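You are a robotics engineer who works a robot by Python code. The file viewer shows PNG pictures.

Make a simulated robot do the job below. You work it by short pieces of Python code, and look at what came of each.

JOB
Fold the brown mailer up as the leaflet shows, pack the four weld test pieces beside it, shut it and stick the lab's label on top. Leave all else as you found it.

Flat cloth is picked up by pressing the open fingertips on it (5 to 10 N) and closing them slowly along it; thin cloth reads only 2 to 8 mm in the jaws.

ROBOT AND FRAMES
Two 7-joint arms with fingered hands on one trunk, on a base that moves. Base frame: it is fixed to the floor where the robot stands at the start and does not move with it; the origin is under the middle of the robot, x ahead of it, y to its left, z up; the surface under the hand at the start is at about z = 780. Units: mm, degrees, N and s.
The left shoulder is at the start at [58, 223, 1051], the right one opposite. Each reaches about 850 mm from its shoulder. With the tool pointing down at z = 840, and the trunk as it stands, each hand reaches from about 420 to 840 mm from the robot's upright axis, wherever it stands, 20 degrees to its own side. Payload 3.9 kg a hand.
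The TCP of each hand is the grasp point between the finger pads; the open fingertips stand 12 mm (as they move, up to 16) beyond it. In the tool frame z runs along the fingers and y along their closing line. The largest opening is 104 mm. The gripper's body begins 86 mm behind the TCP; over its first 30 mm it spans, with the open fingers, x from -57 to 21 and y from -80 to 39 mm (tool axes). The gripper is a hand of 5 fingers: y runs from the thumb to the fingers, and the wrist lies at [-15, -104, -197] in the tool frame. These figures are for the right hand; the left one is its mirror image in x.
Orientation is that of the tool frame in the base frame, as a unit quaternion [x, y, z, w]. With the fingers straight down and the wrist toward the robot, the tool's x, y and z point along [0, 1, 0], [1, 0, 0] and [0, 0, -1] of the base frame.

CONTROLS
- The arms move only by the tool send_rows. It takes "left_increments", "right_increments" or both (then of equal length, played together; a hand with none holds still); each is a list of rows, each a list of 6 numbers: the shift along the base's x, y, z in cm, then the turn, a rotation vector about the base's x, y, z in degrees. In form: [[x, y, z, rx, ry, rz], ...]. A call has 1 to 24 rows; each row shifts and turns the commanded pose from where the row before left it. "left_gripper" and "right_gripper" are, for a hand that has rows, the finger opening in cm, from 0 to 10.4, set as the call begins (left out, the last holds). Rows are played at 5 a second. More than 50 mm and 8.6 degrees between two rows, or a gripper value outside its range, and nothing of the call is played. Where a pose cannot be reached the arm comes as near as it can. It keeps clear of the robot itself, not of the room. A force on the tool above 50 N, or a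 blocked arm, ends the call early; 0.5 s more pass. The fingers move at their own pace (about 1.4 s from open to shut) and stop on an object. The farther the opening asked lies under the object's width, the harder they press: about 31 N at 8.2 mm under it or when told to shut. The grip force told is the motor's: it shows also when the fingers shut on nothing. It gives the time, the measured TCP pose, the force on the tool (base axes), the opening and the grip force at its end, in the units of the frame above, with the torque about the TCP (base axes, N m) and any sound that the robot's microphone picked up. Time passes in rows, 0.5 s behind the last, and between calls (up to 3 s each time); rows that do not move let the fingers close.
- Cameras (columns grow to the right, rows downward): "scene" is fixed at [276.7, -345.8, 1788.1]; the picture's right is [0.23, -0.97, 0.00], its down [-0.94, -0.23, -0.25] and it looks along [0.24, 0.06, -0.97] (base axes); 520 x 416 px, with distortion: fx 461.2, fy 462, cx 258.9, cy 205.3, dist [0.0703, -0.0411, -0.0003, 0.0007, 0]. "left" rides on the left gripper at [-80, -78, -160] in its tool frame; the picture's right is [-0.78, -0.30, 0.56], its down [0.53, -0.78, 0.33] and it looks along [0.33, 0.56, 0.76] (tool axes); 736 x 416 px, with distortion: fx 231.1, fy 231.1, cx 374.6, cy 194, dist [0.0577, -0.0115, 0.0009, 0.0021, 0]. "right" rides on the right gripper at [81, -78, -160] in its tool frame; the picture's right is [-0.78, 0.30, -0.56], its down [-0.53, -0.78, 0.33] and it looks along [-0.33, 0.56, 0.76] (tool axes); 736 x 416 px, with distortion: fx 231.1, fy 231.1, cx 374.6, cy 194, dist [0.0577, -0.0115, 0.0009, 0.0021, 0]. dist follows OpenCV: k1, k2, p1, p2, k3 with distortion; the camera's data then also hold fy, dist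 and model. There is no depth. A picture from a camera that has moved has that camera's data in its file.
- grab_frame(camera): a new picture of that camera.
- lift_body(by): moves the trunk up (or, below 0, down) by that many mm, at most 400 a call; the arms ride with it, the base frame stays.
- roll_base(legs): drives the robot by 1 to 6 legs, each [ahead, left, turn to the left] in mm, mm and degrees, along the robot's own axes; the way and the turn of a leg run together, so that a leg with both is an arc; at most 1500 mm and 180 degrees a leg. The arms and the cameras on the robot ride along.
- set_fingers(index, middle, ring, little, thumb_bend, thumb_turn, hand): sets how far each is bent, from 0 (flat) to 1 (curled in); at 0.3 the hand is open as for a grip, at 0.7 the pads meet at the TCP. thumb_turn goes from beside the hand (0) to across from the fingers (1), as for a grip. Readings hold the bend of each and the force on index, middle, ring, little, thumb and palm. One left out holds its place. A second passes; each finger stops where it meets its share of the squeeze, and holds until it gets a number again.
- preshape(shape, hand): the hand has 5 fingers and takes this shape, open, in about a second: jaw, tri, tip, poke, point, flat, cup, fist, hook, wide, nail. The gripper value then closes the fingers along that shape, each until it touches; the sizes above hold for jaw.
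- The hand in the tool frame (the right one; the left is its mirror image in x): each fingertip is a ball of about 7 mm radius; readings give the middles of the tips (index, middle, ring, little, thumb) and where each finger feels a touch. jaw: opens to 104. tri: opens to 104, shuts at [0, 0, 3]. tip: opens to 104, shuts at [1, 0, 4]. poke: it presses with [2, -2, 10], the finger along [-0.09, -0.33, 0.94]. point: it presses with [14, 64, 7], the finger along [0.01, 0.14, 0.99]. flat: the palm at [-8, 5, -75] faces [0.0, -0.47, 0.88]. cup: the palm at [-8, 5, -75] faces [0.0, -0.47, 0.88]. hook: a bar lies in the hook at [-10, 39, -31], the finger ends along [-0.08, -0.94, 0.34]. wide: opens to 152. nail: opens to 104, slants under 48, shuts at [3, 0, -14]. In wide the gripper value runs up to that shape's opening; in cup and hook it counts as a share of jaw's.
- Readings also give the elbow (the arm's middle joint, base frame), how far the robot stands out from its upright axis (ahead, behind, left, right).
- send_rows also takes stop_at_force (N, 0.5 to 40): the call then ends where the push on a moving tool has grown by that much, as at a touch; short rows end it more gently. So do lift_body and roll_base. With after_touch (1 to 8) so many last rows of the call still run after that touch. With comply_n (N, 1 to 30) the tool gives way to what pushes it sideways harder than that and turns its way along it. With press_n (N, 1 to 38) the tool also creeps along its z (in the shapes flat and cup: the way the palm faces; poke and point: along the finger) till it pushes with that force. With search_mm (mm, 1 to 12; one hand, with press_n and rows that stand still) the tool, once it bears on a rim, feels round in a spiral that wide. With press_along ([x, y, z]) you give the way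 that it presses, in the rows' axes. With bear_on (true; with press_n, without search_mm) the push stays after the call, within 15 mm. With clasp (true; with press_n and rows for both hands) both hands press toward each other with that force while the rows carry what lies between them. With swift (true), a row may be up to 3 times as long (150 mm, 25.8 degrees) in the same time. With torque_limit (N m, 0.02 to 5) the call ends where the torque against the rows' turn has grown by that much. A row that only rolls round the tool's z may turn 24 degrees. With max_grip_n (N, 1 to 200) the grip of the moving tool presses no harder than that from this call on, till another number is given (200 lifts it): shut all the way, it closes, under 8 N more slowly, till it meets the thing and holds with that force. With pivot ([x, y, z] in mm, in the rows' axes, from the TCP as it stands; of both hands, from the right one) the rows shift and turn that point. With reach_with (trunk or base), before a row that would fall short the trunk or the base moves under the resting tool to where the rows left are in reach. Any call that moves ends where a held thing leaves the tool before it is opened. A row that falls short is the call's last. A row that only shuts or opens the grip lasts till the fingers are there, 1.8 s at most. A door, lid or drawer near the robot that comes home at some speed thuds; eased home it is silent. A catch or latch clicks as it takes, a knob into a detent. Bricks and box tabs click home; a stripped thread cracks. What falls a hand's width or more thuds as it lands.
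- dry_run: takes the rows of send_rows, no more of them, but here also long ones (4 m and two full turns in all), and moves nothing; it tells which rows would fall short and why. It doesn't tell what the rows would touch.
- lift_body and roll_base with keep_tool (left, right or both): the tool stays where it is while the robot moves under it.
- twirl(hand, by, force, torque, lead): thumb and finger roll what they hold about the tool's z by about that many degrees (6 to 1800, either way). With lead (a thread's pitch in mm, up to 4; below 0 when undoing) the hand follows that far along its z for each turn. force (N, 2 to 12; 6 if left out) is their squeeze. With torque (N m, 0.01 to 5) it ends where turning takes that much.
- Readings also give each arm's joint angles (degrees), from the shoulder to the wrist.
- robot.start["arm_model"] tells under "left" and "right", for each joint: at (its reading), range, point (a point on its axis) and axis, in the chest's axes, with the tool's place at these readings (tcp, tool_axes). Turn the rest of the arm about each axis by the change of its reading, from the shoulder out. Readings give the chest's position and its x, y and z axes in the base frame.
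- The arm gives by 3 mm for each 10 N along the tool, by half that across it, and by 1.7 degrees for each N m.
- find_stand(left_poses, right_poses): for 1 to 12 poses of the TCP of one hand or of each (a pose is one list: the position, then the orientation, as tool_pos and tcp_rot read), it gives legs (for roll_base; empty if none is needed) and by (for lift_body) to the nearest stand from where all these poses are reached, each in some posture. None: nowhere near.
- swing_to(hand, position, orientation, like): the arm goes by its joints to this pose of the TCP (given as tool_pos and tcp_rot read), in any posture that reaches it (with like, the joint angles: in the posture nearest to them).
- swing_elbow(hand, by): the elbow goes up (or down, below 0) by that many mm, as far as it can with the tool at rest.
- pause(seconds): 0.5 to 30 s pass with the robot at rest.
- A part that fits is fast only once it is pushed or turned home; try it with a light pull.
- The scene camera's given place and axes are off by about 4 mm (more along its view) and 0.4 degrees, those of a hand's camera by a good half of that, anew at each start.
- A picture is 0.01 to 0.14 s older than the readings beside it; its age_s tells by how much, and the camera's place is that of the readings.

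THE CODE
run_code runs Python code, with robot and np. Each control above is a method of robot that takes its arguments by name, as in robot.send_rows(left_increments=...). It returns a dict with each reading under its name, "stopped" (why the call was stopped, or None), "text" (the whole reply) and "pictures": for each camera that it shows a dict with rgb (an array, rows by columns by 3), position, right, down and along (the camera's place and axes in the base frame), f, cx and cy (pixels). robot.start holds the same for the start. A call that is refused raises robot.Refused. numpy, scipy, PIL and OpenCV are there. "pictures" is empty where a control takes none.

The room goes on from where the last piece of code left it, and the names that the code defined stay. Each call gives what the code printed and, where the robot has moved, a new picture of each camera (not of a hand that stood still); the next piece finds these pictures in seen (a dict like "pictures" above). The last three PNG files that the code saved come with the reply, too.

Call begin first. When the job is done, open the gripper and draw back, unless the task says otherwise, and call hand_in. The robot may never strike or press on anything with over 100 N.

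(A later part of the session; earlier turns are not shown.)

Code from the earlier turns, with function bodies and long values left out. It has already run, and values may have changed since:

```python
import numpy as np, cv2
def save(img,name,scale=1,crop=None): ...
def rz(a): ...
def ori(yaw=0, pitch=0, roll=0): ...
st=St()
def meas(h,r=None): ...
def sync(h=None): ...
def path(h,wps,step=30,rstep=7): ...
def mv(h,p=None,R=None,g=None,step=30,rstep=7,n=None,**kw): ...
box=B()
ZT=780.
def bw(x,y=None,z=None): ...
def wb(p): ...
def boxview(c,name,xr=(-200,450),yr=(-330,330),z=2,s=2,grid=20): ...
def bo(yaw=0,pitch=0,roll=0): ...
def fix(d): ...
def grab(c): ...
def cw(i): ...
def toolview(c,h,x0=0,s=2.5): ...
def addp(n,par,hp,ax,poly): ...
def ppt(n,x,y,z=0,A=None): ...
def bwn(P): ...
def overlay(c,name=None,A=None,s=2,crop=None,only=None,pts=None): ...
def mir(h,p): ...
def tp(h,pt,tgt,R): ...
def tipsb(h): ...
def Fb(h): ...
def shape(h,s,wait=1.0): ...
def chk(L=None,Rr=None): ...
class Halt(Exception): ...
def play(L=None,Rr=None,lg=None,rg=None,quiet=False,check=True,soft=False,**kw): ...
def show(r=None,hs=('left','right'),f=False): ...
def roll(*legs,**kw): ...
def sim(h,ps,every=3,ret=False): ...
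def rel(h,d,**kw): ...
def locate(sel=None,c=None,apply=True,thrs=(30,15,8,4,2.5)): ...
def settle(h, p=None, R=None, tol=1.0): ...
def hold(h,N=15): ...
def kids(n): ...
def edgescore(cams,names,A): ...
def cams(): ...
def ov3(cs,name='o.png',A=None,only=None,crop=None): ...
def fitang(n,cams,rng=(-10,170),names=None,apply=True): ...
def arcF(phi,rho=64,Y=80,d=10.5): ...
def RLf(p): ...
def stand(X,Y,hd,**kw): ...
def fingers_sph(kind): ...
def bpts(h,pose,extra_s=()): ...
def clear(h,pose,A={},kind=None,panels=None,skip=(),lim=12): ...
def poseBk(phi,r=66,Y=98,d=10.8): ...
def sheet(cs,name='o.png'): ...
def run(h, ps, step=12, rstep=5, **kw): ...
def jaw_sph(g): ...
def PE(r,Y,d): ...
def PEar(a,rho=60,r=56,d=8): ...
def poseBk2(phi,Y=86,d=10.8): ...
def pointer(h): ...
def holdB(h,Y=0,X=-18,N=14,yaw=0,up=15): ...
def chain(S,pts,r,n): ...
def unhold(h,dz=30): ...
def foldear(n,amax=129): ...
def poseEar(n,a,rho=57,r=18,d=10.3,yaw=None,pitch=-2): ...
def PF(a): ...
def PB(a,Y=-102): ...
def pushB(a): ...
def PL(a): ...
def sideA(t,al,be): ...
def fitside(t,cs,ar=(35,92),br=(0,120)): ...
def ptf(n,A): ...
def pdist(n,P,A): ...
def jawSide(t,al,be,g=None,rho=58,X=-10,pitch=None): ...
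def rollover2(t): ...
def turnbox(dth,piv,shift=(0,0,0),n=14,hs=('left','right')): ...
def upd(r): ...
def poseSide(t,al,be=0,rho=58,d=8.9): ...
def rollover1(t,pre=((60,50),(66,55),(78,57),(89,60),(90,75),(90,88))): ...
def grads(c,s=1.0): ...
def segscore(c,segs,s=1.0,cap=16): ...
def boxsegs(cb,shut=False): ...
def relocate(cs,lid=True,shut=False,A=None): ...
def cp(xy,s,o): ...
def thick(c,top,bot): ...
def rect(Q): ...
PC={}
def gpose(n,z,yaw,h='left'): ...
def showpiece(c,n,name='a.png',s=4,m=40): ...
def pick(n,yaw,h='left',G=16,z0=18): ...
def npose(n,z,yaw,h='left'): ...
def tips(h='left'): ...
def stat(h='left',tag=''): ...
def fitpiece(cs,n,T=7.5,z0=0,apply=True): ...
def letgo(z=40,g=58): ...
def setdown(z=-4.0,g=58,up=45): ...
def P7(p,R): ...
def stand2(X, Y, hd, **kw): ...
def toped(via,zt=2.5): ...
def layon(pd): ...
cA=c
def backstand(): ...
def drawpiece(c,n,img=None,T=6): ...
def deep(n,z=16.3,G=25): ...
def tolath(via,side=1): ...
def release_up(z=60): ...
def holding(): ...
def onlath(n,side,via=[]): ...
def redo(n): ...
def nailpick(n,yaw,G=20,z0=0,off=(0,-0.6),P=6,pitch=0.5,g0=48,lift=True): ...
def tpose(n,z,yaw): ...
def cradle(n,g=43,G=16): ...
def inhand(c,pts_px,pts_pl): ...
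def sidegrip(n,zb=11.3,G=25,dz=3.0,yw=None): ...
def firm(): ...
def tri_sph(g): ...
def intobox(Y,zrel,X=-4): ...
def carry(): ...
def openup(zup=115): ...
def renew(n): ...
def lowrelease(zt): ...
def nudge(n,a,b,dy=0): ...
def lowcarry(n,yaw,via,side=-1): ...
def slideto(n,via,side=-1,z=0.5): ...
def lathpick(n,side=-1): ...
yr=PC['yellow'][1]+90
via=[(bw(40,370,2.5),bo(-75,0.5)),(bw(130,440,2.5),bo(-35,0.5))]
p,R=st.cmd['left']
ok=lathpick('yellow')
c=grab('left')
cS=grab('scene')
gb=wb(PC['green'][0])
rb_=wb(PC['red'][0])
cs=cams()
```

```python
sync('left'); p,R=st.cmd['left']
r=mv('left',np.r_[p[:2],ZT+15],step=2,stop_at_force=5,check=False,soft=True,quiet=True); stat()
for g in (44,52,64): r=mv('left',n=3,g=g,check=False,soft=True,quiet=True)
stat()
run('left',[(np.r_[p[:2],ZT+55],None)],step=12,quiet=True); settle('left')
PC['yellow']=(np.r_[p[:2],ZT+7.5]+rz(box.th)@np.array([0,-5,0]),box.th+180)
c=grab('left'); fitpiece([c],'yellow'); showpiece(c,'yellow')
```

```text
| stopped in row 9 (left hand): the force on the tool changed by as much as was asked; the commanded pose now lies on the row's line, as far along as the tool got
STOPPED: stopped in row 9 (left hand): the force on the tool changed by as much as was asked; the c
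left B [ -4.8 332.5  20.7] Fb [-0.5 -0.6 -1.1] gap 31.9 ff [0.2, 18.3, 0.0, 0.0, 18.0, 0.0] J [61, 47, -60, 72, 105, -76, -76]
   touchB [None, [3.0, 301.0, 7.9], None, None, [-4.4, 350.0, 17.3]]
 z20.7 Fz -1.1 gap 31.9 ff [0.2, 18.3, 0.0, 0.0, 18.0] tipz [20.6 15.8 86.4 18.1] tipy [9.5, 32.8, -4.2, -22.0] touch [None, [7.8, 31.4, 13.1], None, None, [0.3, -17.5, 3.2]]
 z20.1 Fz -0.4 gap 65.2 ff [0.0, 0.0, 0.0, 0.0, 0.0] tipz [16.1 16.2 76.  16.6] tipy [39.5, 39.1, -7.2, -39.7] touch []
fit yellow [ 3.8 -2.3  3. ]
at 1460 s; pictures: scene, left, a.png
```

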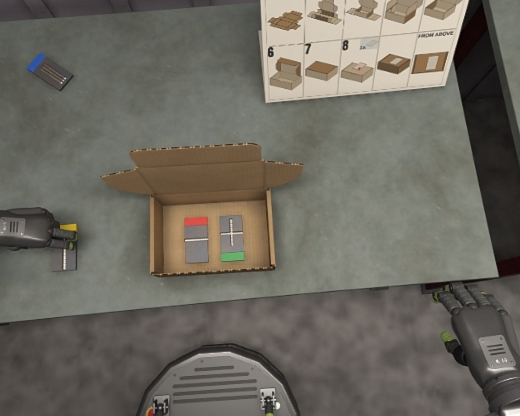

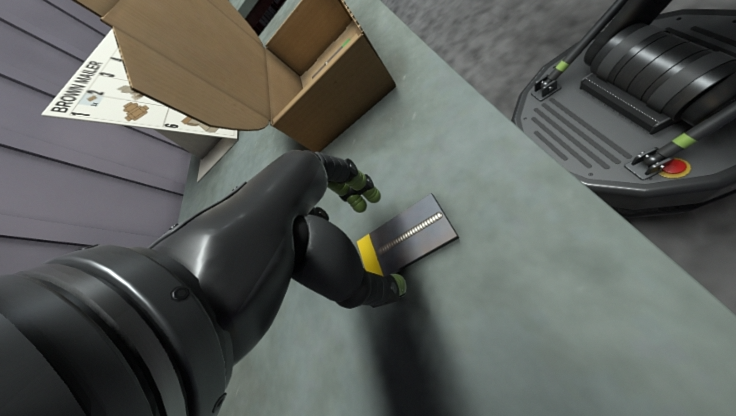

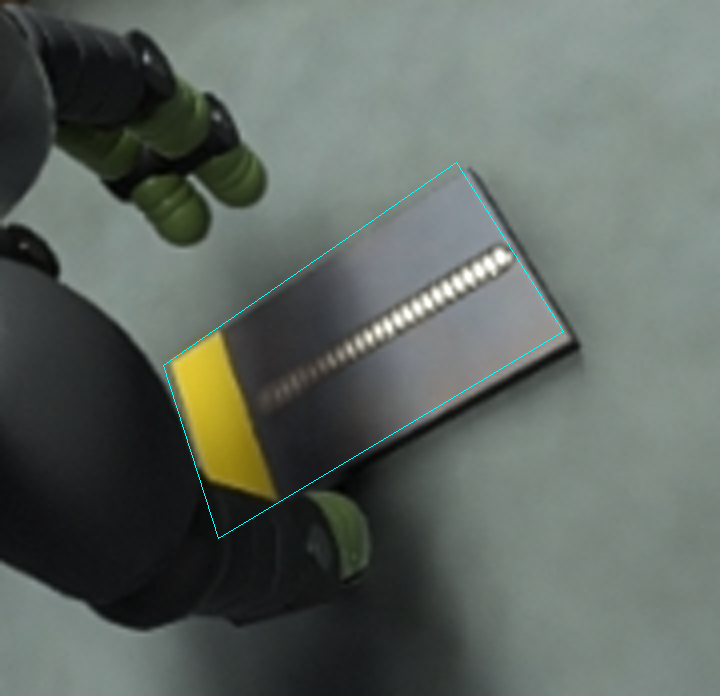

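```python
shape('left','nail',0.5); mv('left',n=2,g=56,quiet=True)
run('left',[(bw(10,360,100),bo(-70,0))],step=25,quiet=True)
stand(-445,320,0,keep_tool='left')
yr=PC['yellow'][1]+90
r=run('left',[npose('yellow',45,yr)],step=25,lg=56,quiet=True); settle('left')
c=grab('left'); fitpiece([c],'yellow'); showpiece(c,'yellow','b.png'); yr=PC['yellow'][1]+90
via=[(bw(40,380,2.5),bo(-75,0.5)),(bw(130,440,2.5),bo(-35,0.5))]
assert chk(path('left',[npose('yellow',-6,yr)]+via+[(bw(248,555,2.5),bo(1.6))],20,6),None)
nailpick('yellow',yr,off=(-0.7,-1.3),lift=False,P=5)
p,R=st.cmd['left']; r=mv('left',p+[0,0,8],step=1.6,check=False,soft=True,quiet=True); stat(tag='lift')
ok=slideto('yellow',via)
c=redo('yellow'); showpiece(c,'yellow')
if ok:
    nudge('yellow',0,0.6); ok=lathpick('yellow'); print(ok)
    c=grab('left'); boxview(c,'t.png',xr=(160,330),yr=(480,730),z=19,s=3.5,grid=10)
```

```text
robot [-91.5, -27.5, 16.7] [-442.  317.    0.] None
fit yellow [-0.3 -1.  -0.1]
above z13.0 Fz -0.1 gap 48.2 ff [0.1, 0.0, 0.0, 0.0, 0.0] tipz [27.2 59.9 67.4 27. ] tipy [30.4, -3.0, -6.9, -30.8] touch []
down z-4.3 Fz 0.9 gap 48.2 ff [1.0, 0.0, 0.0, 0.0, 0.0] tipz [ 9.9 42.6 50.1  9.5] tipy [32.4, -3.0, -6.9, -32.6] touch [[-0.1, 25.8, -11.4], None, None, None, None]
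press z-6.6 Fz 4.1 gap 47.6 ff [1.8, 0.1, 0.0, 0.1, 4.8] tipz [ 7.7 40.3 47.8  7.2] tipy [31.0, -3.0, -6.9, -32.6] touch [[-0.6, 25.9, -13.5], None, None, None, [1.8, -25.7, -7.5]]
shut z-6.3 Fz 6.4 gap 44.1 ff [18.8, 0.0, 0.0, 0.1, 24.0] tipz [ 8.  51.3 58.5  8.4] tipy [29.9, -1.9, -5.7, -27.6] touch [[-0.2, 26.1, -11.5], None, None, None, [1.2, -24.2, -10.2]]
press z-6.2 Fz 4.7 gap 44.0 ff [18.5, 0.0, 0.0, 0.0, 22.9] tipz [ 8.1 51.4 58.4  8.5] tipy [29.9, -1.9, -4.7, -27.6] touch [[-0.2, 25.7, -11.1], None, None, None, [0.6, -24.0, -10.1]]
lift z-0.6 Fz -3.0 gap 43.9 ff [17.7, 0.0, 0.0, 0.1, 17.7] tipz [14.5 57.  64.  12.5] tipy [30.0, -1.9, -4.7, -28.7] touch [[-0.6, 26.0, -11.3], None, None, None, [-0.8, -24.2, -11.9]]
  | stopped in row 8 (left hand): the held thing left the tool; the commanded pose is now the measured one
STOPPED: stopped in row 8 (left hand): the held thing left the tool; the commanded pose is now the 
left B [ 73.2 400.6   2.2] Fb [ 0.2 -0.1 -0.4] gap 9.8 ff [0.1, 0.0, 0.1, 0.0, 0.0, 0.0] J [59, 36, -67, 90, 72, -54, -15]
stopped in row 8 (left hand): the held thing left the tool; the commanded pose is now the measured one
carried z2.2 Fz -0.4 gap 9.8 ff [0.1, 0.0, 0.1, 0.0, 0.0] tipz [21.8 59.7 67.5 22.7] tipy [6.3, -1.9, -4.4, -4.7] touch []
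fit yellow [ 6.5 -0.9 -3.4]
at 1490 s; pictures: scene, right, left, b.png, a.png
```

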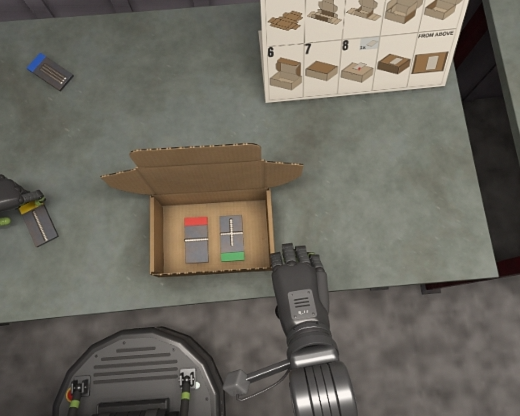

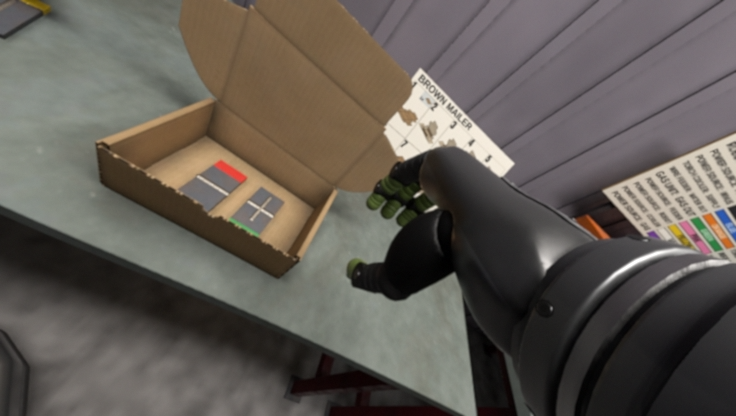

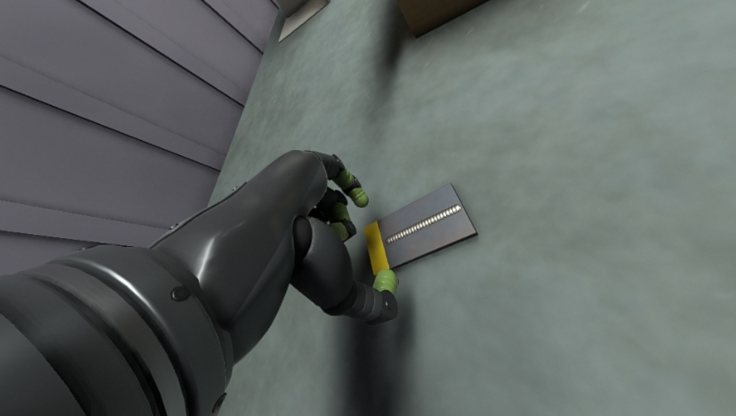

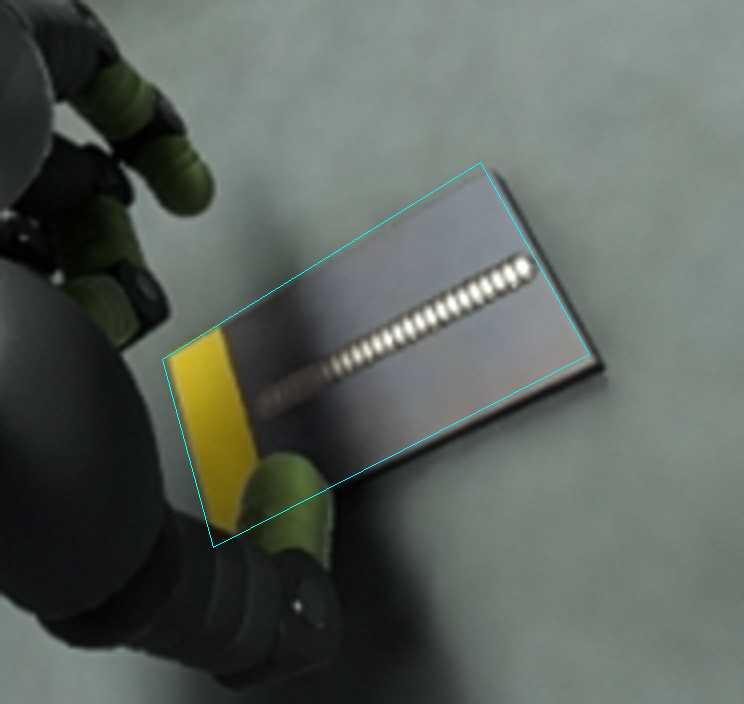

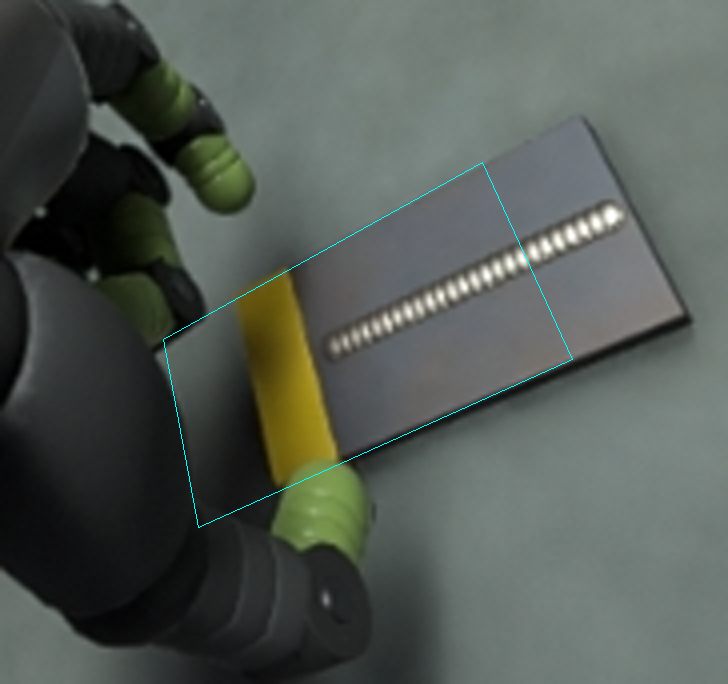

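```python
nudge('yellow',-28,0); fitpiece([c],'yellow'); print(wb(PC['yellow'][0]),PC['yellow'][1]-box.th)
yr=PC['yellow'][1]-90
r=run('left',[npose('yellow',45,yr)],step=25,lg=56,quiet=True); settle('left')
c=grab('left'); fitpiece([c],'yellow'); showpiece(c,'yellow','b.png'); yr=PC['yellow'][1]-90
via=[(bw(150,460,2.5),bo(-30,0.5))]
nailpick('yellow',yr,off=(-1.2,-1.3),lift=False,P=5)
p,R=st.cmd['left']; r=mv('left',p+[0,0,4],step=1.3,check=False,soft=True,quiet=True); stat(tag='lift')
ok=slideto('yellow',via,z=-4)
c=redo('yellow'); showpiece(c,'yellow')
```

```text
fit yellow [ 3.6  0.7 -1.6]
[ 57.73874594 385.0630957    7.5       ] 24.675959809594872
fit yellow [1.  0.9 1.2]
above z13.5 Fz 0.2 gap 47.4 ff [0.1, 0.1, 0.0, 0.0, 0.0] tipz [28.3 60.5 69.3 26.5] tipy [31.2, -4.6, -6.9, -31.3] touch []
down z-3.5 Fz 0.8 gap 48.0 ff [0.0, 0.1, 0.0, 0.0, 1.0] tipz [11.3 43.5 52.3  9.9] tipy [31.2, -4.6, -6.9, -32.1] touch [None, None, None, None, [-1.5, -24.8, -11.8]]
press z-6.1 Fz 4.2 gap 48.2 ff [0.5, 0.0, 0.0, 0.2, 5.1] tipz [ 8.7 40.9 49.7  7.8] tipy [31.2, -4.6, -6.9, -31.8] touch [[-1.3, 24.8, -14.1], None, None, None, [0.5, -26.8, -6.7]]
shut z-5.1 Fz 5.3 gap 43.8 ff [18.4, 0.0, 0.0, 0.1, 23.8] tipz [ 9.6 54.1 59.8  9.2] tipy [30.2, -3.1, -5.0, -28.7] touch [[0.2, 25.8, -12.2], None, None, None, [0.9, -24.2, -10.0]]
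press z-5.1 Fz 5.1 gap 43.8 ff [18.4, 0.0, 0.0, 0.0, 23.8] tipz [ 9.6 53.4 59.8  9.2] tipy [30.2, -1.8, -5.0, -28.7] touch [[0.2, 25.4, -12.0], None, None, None, [1.0, -23.9, -9.6]]
  off cmd left [ 1.   0.2 -4.4] 0.1
lift z-5.5 Fz -2.5 gap 44.1 ff [17.9, 0.0, 0.0, 0.1, 17.9] tipz [ 9.3 53.  59.4  8.6] tipy [30.2, -1.8, -5.0, -28.7] touch [[1.0, 26.0, -11.8], None, None, None, [-0.8, -23.6, -12.3]]
None
carried z-4.1 Fz -2.5 gap 43.8 ff [17.8, 0.0, 0.1, 0.0, 17.8] tipz [10.7 54.4 60.8 10. ] tipy [30.2, -1.8, -5.0, -28.7] touch [[-0.2, 26.2, -12.1], None, None, None, [-0.5, -24.4, -12.1]]
  off cmd left [-3.8 -0.5  3.1] 0.0
fit yellow [ 0.3 -0.2  1.8]
at 1511 s; pictures: scene, left, b.png, a.png
```

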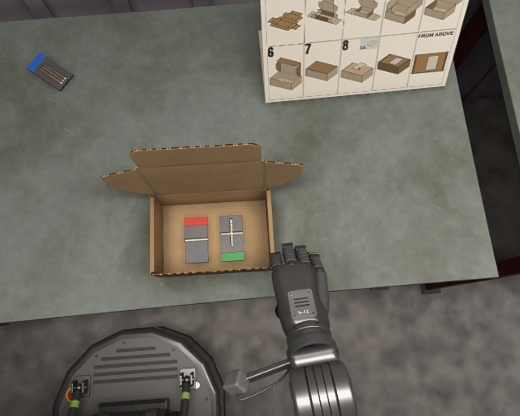

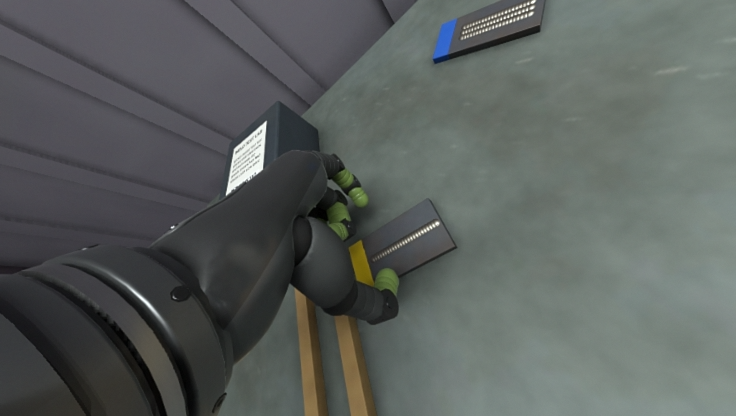

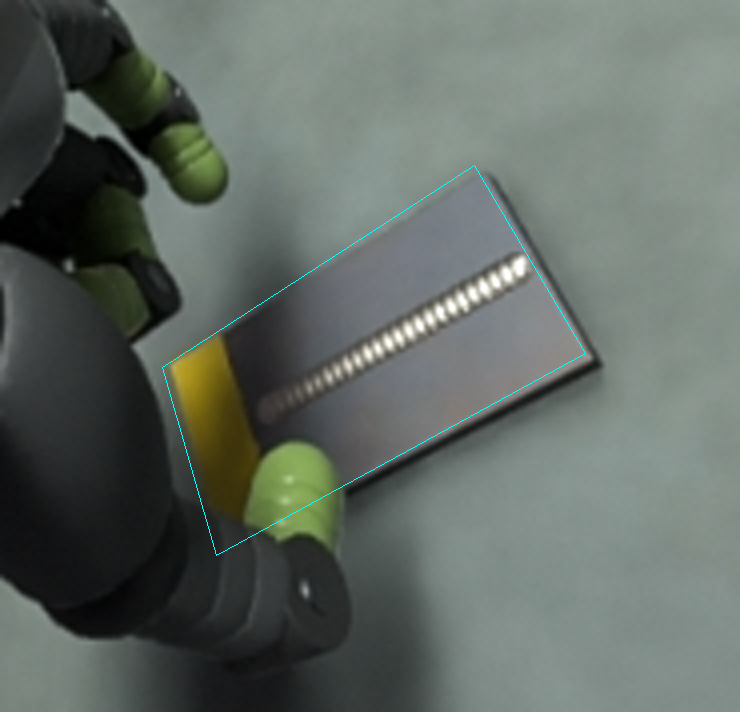

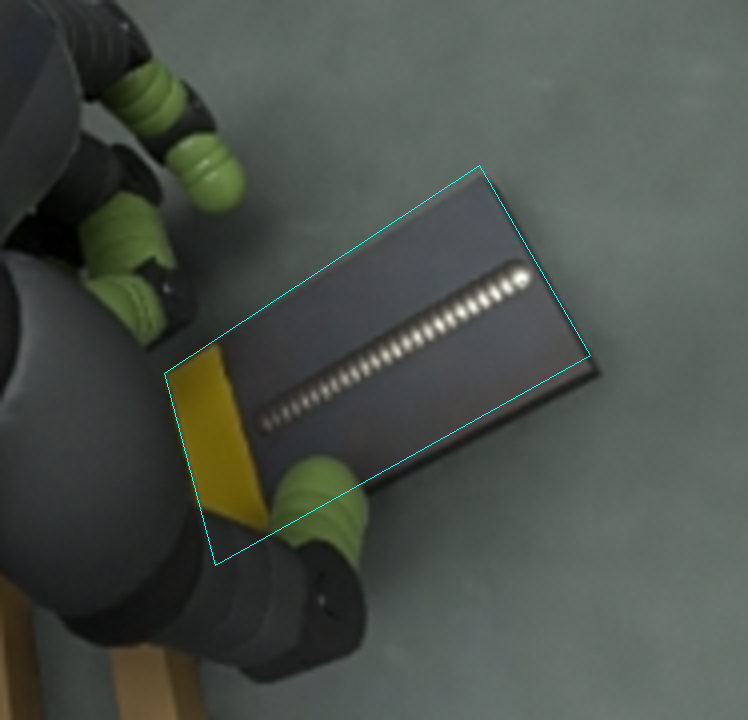

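```python
nudge('yellow',0,0.7,-0.8); ok=lathpick('yellow'); print(ok)
c=grab('left'); boxview(c,'t.png',xr=(160,330),yr=(480,730),z=19,s=3.5,grid=10)
```

```text
above z11.2 Fz 0.4 gap 47.7 ff [0.1, 0.0, 0.0, 0.0, 0.1] tipz [25.9 59.1 66.5 24.5] tipy [31.2, -4.2, -7.6, -31.2] touch []
down z-3.7 Fz 0.4 gap 47.9 ff [0.3, 0.1, 0.0, 0.0, 1.5] tipz [11.  44.2 51.6 10. ] tipy [31.2, -4.2, -7.6, -31.5] touch [[-1.1, 25.0, -12.5], None, None, None, [-0.9, -25.0, -13.0]]
press z-5.2 Fz 5.1 gap 47.7 ff [0.5, 0.1, 0.1, 0.0, 5.0] tipz [ 9.5 42.7 50.1  8.5] tipy [31.2, -4.2, -7.6, -31.5] touch [[-1.1, 24.6, -14.3], None, None, None, [1.0, -26.1, -7.5]]
shut z-5.6 Fz 4.2 gap 44.2 ff [21.9, 0.0, 0.0, 0.0, 26.0] tipz [ 8.8 53.  59.9  9.2] tipy [29.2, -2.2, -5.4, -29.2] touch [[-0.6, 25.5, -11.9], None, None, None, [-0.7, -23.3, -9.9]]
press z-5.6 Fz 5.9 gap 44.2 ff [21.7, 0.0, 0.0, 0.0, 27.1] tipz [ 8.8 52.2 59.2  8.9] tipy [29.2, -2.4, -4.7, -28.3] touch [[0.3, 25.6, -12.3], None, None, None, [1.6, -23.0, -9.9]]
lift z1.9 Fz -3.1 gap 44.4 ff [19.9, 0.0, 0.1, 0.0, 19.9] tipz [16.2 59.7 66.7 16. ] tipy [29.2, -2.4, -4.7, -29.1] touch [[-0.5, 25.3, -11.6], None, None, None, [0.2, -23.8, -10.3]]
contact below centre [2.5 4. ]
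None
at 1520 s; pictures: scene, left, t.png
```

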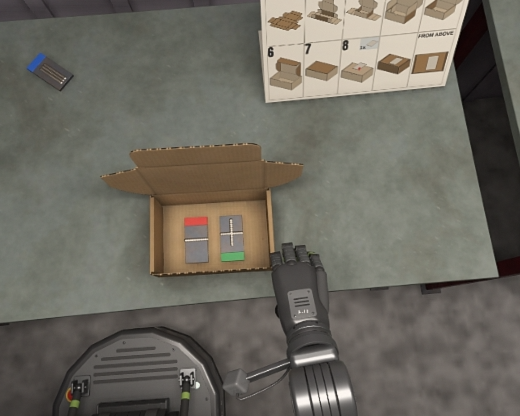

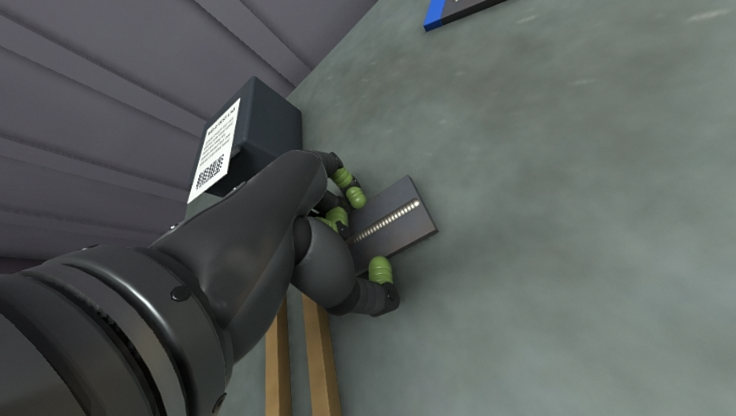

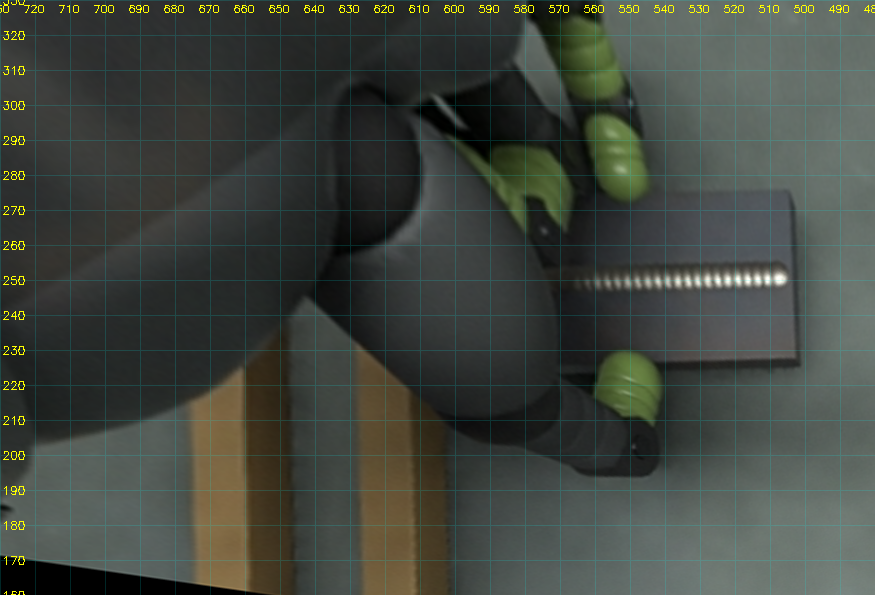

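```python
c=redo('yellow'); showpiece(c,'yellow'); 
run('left',[npose('yellow',70,PC['yellow'][1]-90)],quiet=True); settle('left'); c2=grab('left'); boxview(c2,'t.png',xr=(200,300),yr=(480,640),z=8,s=6,grid=10); print(wb(PC['yellow'][0]),PC['yellow'][1]-box.th)
```

```text
fit yellow [ 1.5  1.5 -0.6]
[255.09984291 554.32812728   7.5       ] 91.52905849643736
at 1527 s; pictures: scene, left, a.png, t.png
```

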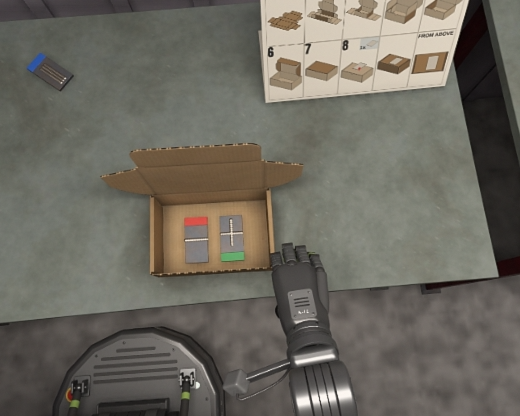

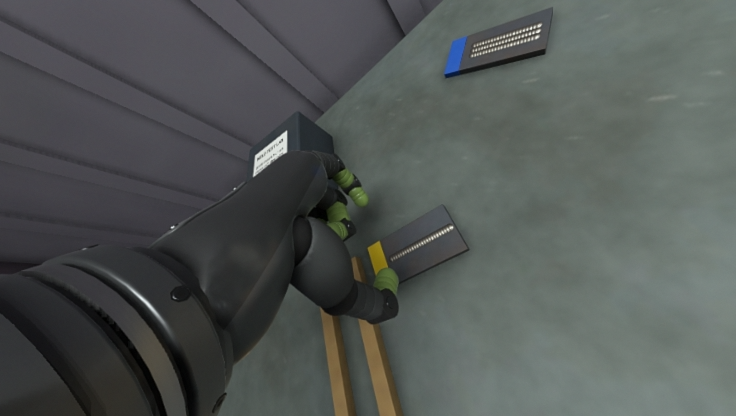

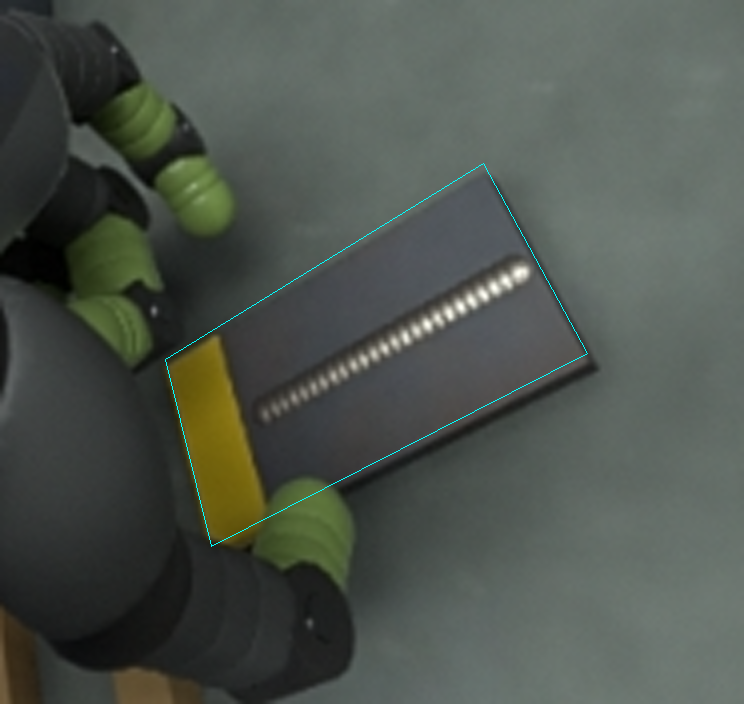

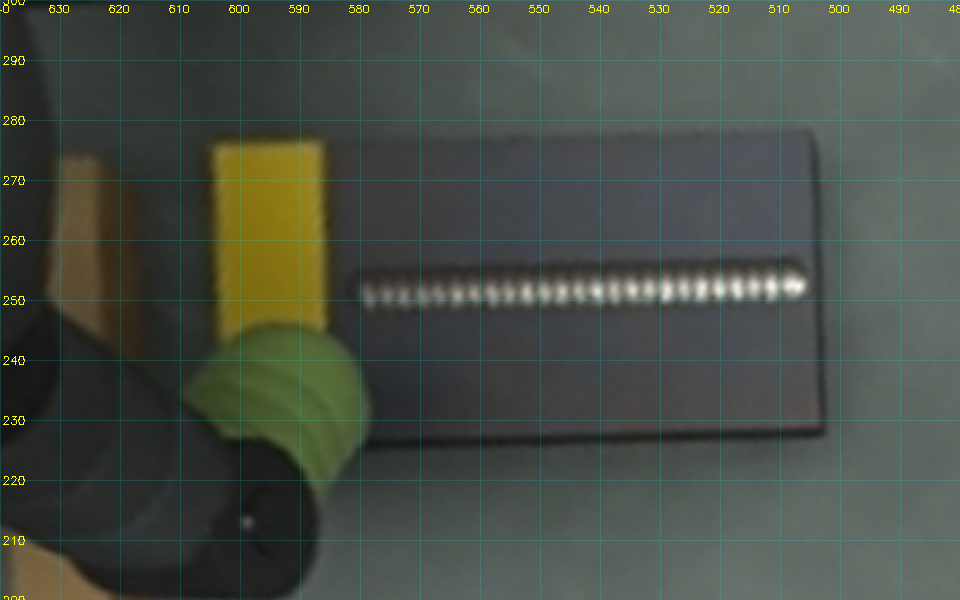

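```python
def exact(p,R,h='left',tol=0.7):
    for i in range(4):
        upd(robot.pause(seconds=0.8)); q,S=meas(h); e=p-q
        if np.abs(e).max()<tol: break
        sync(h); mv(h,q+e*(0.8 if i else 1.0),R,n=2,quiet=True,check=False)
    sync(h); st.cmd[h]=(np.array(p,float),R)
PC['yellow']=(bw(253.6,554.8,7.5),box.th+91.6)
def holding(lim=4.2):
    t=st.r.get('left_touch'); f=st.r['left_fingertips']
    if not t or isinstance(t[0],str) or isinstance(t[4],str) or t[0] is None or t[4] is None: return False
    d=[t[i][2]-f[i][2] for i in (0,4)]; print('contact below centre',np.round(d,1)); return max(d)<lim
ok=lathpick('yellow'); print(ok)
c=grab('left'); boxview(c,'t.png',xr=(160,330),yr=(480,730),z=19,s=3.5,grid=10)
```

```text
above z15.0 Fz 1.2 gap 47.5 ff [0.0, 0.0, 0.0, 0.0, 0.1] tipz [28.5 62.3 71.2 28.5] tipy [31.0, -3.8, -7.2, -32.8] touch []
down z-4.1 Fz 0.1 gap 47.6 ff [0.0, 0.0, 0.0, 0.0, 0.6] tipz [ 9.4 43.2 52.1  9.4] tipy [31.0, -3.8, -7.2, -32.8] touch [None, None, None, None, [-0.7, -25.6, -11.5]]
press z-6.3 Fz 6.1 gap 48.3 ff [1.5, 0.1, 0.0, 0.0, 5.0] tipz [ 7.  41.  50.   7.2] tipy [31.1, -3.8, -7.2, -32.8] touch [[-2.6, 26.9, -8.8], None, None, None, [1.9, -25.2, -8.0]]
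shut z-6.2 Fz 5.1 gap 44.1 ff [22.1, 0.1, 0.1, 0.1, 27.0] tipz [ 7.4 51.3 58.6  8.8] tipy [29.4, -2.1, -5.1, -29.2] touch [[0.3, 26.1, -12.1], None, None, None, [2.0, -24.0, -10.5]]
press z-6.2 Fz 5.0 gap 44.1 ff [22.1, 0.1, 0.1, 0.0, 26.9] tipz [ 7.4 51.3 58.9  8.8] tipy [29.4, -2.1, -5.5, -29.2] touch [[0.3, 25.7, -12.4], None, None, None, [1.3, -23.9, -9.9]]
lift z3.1 Fz -3.4 gap 43.7 ff [20.2, 0.0, 0.0, 0.1, 20.3] tipz [16.7 60.5 68.1 16. ] tipy [29.4, -2.1, -5.5, -29.0] touch [[0.0, 26.2, -11.9], None, None, None, [-0.4, -24.5, -11.1]]
contact below centre [1.5 2. ]
None
 z11.0 Fz 5.4 gap 45.9 ff [21.6, 0.0, 0.1, 0.0, 26.2] tipz [24.3 68.5 76.3 25.4] tipy [30.1, -2.1, -5.5, -27.4] touch [[0.3, 26.8, -9.9], None, None, None, [2.7, -23.2, -8.9]]
  off cmd left [-0.9 -0.2 -4.8] 0.2
  off cmd left [-1.1  0.1 -4.9] 0.2
open z9.1 Fz -1.5 gap 58.0 ff [0.0, 0.0, 0.1, 0.1, 0.0] tipz [15.1 56.2 63.3 16.2] tipy [36.4, -3.7, -6.7, -37.0] touch []
  off cmd left [ 1.3 -1.  -6.5] 0.2
True
at 1543 s; pictures: scene, left, t.png
```

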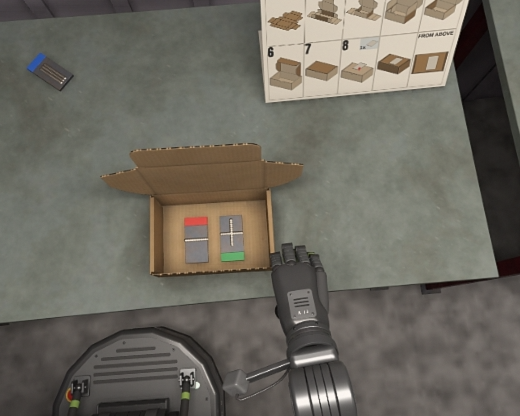

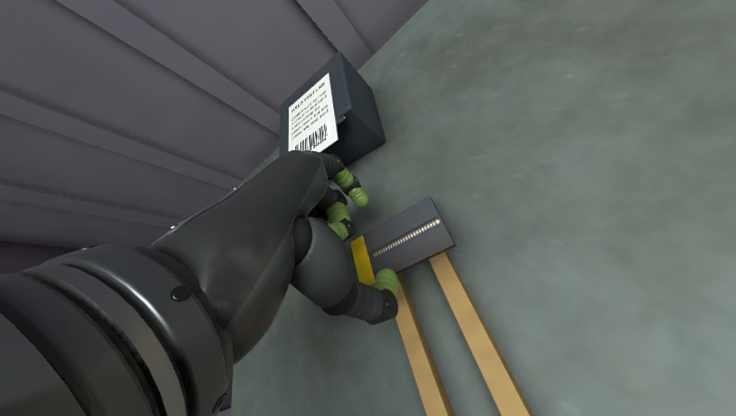

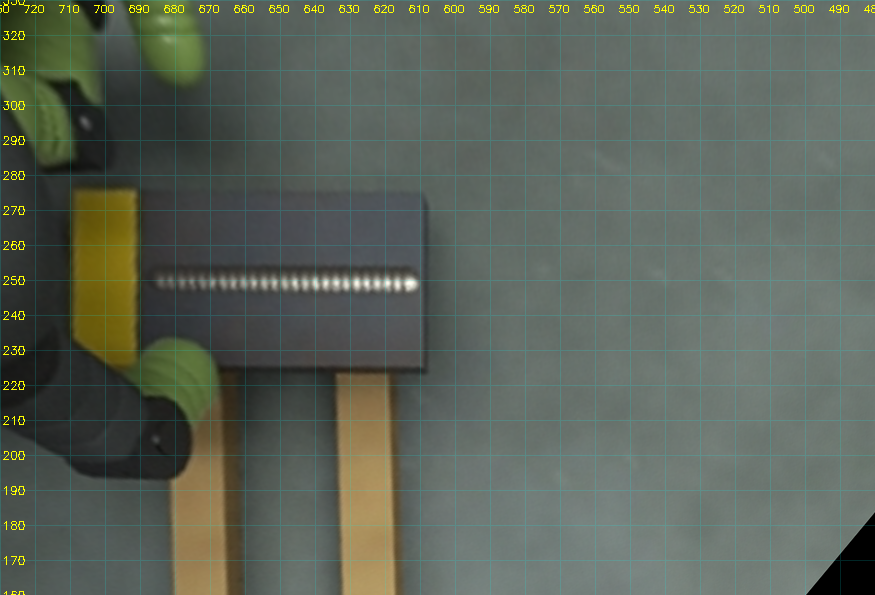

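```python
def sidegrip(n,z=16.9,G=25,yw=None):
    yw=PC[n][1]-90 if yw is None else yw
    q=tpose(n,z,yw); q=(q[0],ori(yw,0.2))
    run('left',[(q[0]+[0,0,16],q[1])],step=10,lg=64,quiet=True); settle('left')
    mv('left',*q,step=4,quiet=True,check=False); exact(*q); stat(tag='at')
    if abs(meas('left')[0][2]-q[0][2])>1.0: raise Halt('height')
    r=mv('left',n=7,g=0,max_grip_n=G,check=False,soft=True,quiet=True); stat(tag='shut')
    p,R=st.cmd['left']
    r=mv('left',p+[0,0,9],step=3,check=False,soft=True,quiet=True); stat(tag='lift')
shape('left','tri',0.5)
PC['yellow']=(bw(250,658.3,19),box.th+90)
sidegrip('yellow'); cA=grab('left')
if firm():
    carry(); cB=grab('left')
    save(np.hstack([i['rgb'][160:310,335:465] for i in (cA,cB)]),'a.png',5)
    def corner(c):
        return None
    if firm():
        intobox(gb[1],25,X=gb[0]); lowrelease(20)
        r=run('left',[(bw(-10,260,125),None)],lg=60,step=25)
cs=cams(); relocate(cs); ov3(cs)
```

```text
off cmd left [ 1.2 -0.6 -3.8] 0.4
at z18.8 Fz -0.8 gap 63.5 ff [0.1, 0.1, 0.0, 0.1, 0.1] tipz [15.  15.  73.9 16.4] tipy [38.4, 39.6, -7.3, -40.2] touch []
Traceback (most recent call last):
  File "code152", line 12, in <module>
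    sidegrip('yellow'); cA=grab('left')
    ~~~~~~~~^^^^^^^^^^
  File "code152", line 6, in sidegrip
    if abs(meas('left')[0][2]-q[0][2])>1.0: raise Halt('height')
                                            ^^^^^^^^^^^^^^^^^^^^
Halt: height
at 1554 s; pictures: scene, left
```

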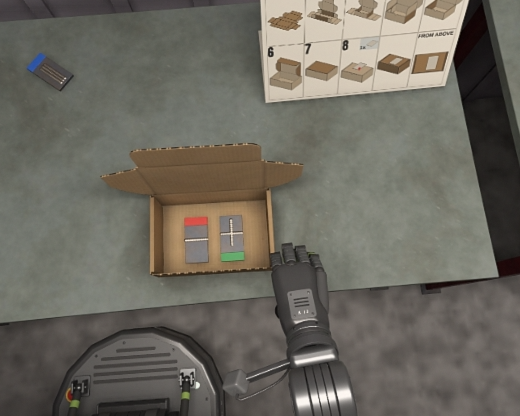

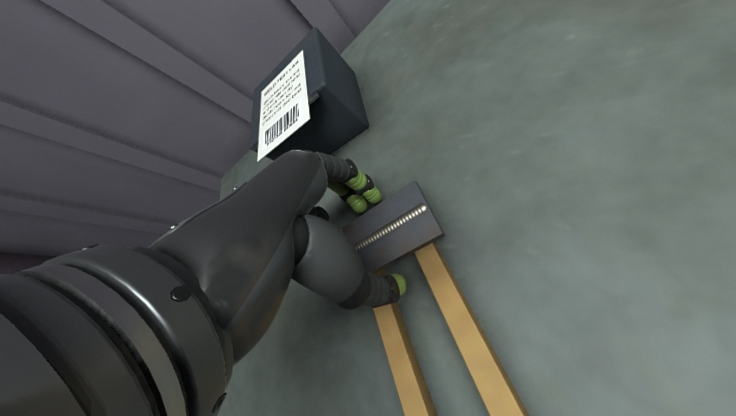

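```python
def tune_z(zt,tol=0.7,h='left'):
    for i in range(10):
        z=meas(h)[0][2]-ZT; print(round(z,1),end=' ')
        if abs(z-zt)<=tol: print(); return True
        d=float(np.clip(zt-z,-1.2,1.2))
        r=upd(robot.send_rows(**{h+'_increments':[[0,0,d/10,0,0,0],[0]*6]}))
    print(); return False
ok=tune_z(16.8); sync('left'); stat(); upd(robot.pause(seconds=2)); stat(); print(wb(meas('left')[0]))
```

```text
18.8 16.7 
 z16.7 Fz 0.3 gap 63.5 ff [0.0, 0.0, 0.1, 0.1, 0.1] tipz [12.9 12.9 71.8 14.3] tipy [38.4, 39.6, -7.3, -40.2] touch []
 z16.8 Fz -0.5 gap 63.5 ff [0.0, 0.0, 0.0, 0.0, 0.0] tipz [13.  13.  71.9 14.4] tipy [38.4, 39.6, -7.3, -40.2] touch []
[249.53570699 658.56070181  16.8       ]
at 1557 s; pictures: scene
```

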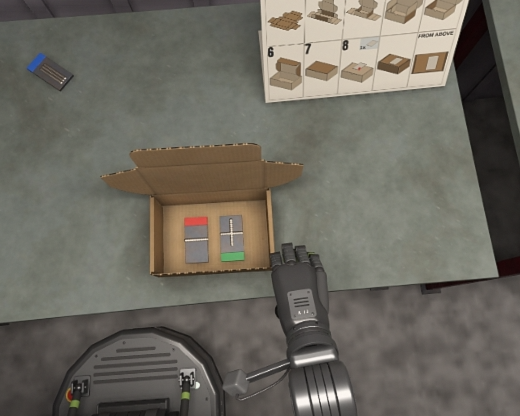

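```python
def gripnow(G=25):
    sync('left')
    r=mv('left',n=7,g=0,max_grip_n=G,check=False,soft=True,quiet=True); stat(tag='shut')
    z=meas('left')[0][2]-ZT
    if not 15.3<z<18.1: raise Halt('height %.1f'%z)
    p,R=st.cmd['left']
    r=mv('left',p+[0,0,9],step=3,check=False,soft=True,quiet=True); stat(tag='lift')
def deliver(Y,X):
    cA=grab('left')
    if firm():
        carry(); cB=grab('left')
        save(np.hstack([i['rgb'][160:310,335:465] for i in (cA,cB)]),'a.png',5)
        if firm():
            intobox(Y,25,X=X); lowrelease(19.5)
            r=run('left',[(bw(-10,260,125),None)],lg=60,step=25)
gripnow(); deliver(gb[1],gb[0])
cs=cams(); relocate(cs); ov3(cs)
```

```text
shut z16.6 Fz 0.2 gap 40.4 ff [12.2, 11.8, 0.1, 0.1, 23.8] tipz [12.5 11.9 81.6 13.2] tipy [28.9, 29.1, -5.4, -29.1] touch [[-9.2, 25.1, 3.2], [8.8, 25.1, 3.6], None, None, [0.0, -25.0, 3.3]]
lift z25.2 Fz -3.3 gap 40.3 ff [11.8, 11.7, 0.1, 0.0, 23.6] tipz [21.1 21.9 90.2 22.4] tipy [28.9, 30.1, -5.4, -30.4] touch [[-9.0, 25.4, 4.3], [7.8, 26.0, 4.1], None, None, [0.3, -23.9, 3.2]]
  contact below centre [0.3 0.8 0.4] [11.8, 11.7, 0.1, 0.0, 23.6]
robot [-91.5, -293.9, 17.1] [-519.   62.    0.] None
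beside z31.9 Fz -3.0 gap 39.9 ff [12.0, 11.4, 0.1, 0.0, 23.4] tipz [28.  28.7 96.8 29.2] tipy [28.9, 30.1, -5.4, -29.4] touch [[-9.0, 25.3, 4.4], [7.5, 25.5, 4.3], None, None, [-1.0, -25.4, 3.3]]
  contact below centre [0.4 1.  0.7] [12.0, 11.4, 0.1, 0.0, 23.4]
low z26.4 Fz -4.4 gap 40.0 ff [11.9, 11.9, 0.0, 0.0, 23.7] tipz [22.5 22.7 91.3 23.8] tipy [28.9, 29.2, -5.4, -29.8] touch [[-9.4, 24.4, 4.7], [8.9, 24.2, 3.5], None, None, [-0.1, -24.7, 3.3]]
down z19.5 Fz -4.0 gap 40.0 ff [11.9, 11.9, 0.0, 0.0, 23.8] tipz [15.8 16.  84.3 16.7] tipy [28.9, 29.2, -5.4, -29.8] touch [[-9.1, 25.3, 4.1], [8.4, 24.9, 3.9], None, None, [-0.3, -25.0, 2.8]]
open z20.3 Fz 0.4 gap 60.2 ff [0.0, 0.0, 0.0, 0.1, 0.1] tipz [15.9 16.2 76.1 17.2] tipy [36.9, 37.3, -7.5, -38.7] touch []
left B [-10.  261.  124.6] Fb [-0.3  0.1 -0.2] gap 60.2 ff [0.1, 0.1, 0.1, 0.0, 0.0, 0.0] J [64, 42, -48, 84, 98, -87, -57]
relocate [-0.1 -0.4 -0.2 -0.2] [ 422.9 -203.6    0. ] 16.6
at 1584 s; pictures: scene, right, left, a.png, o.png
```

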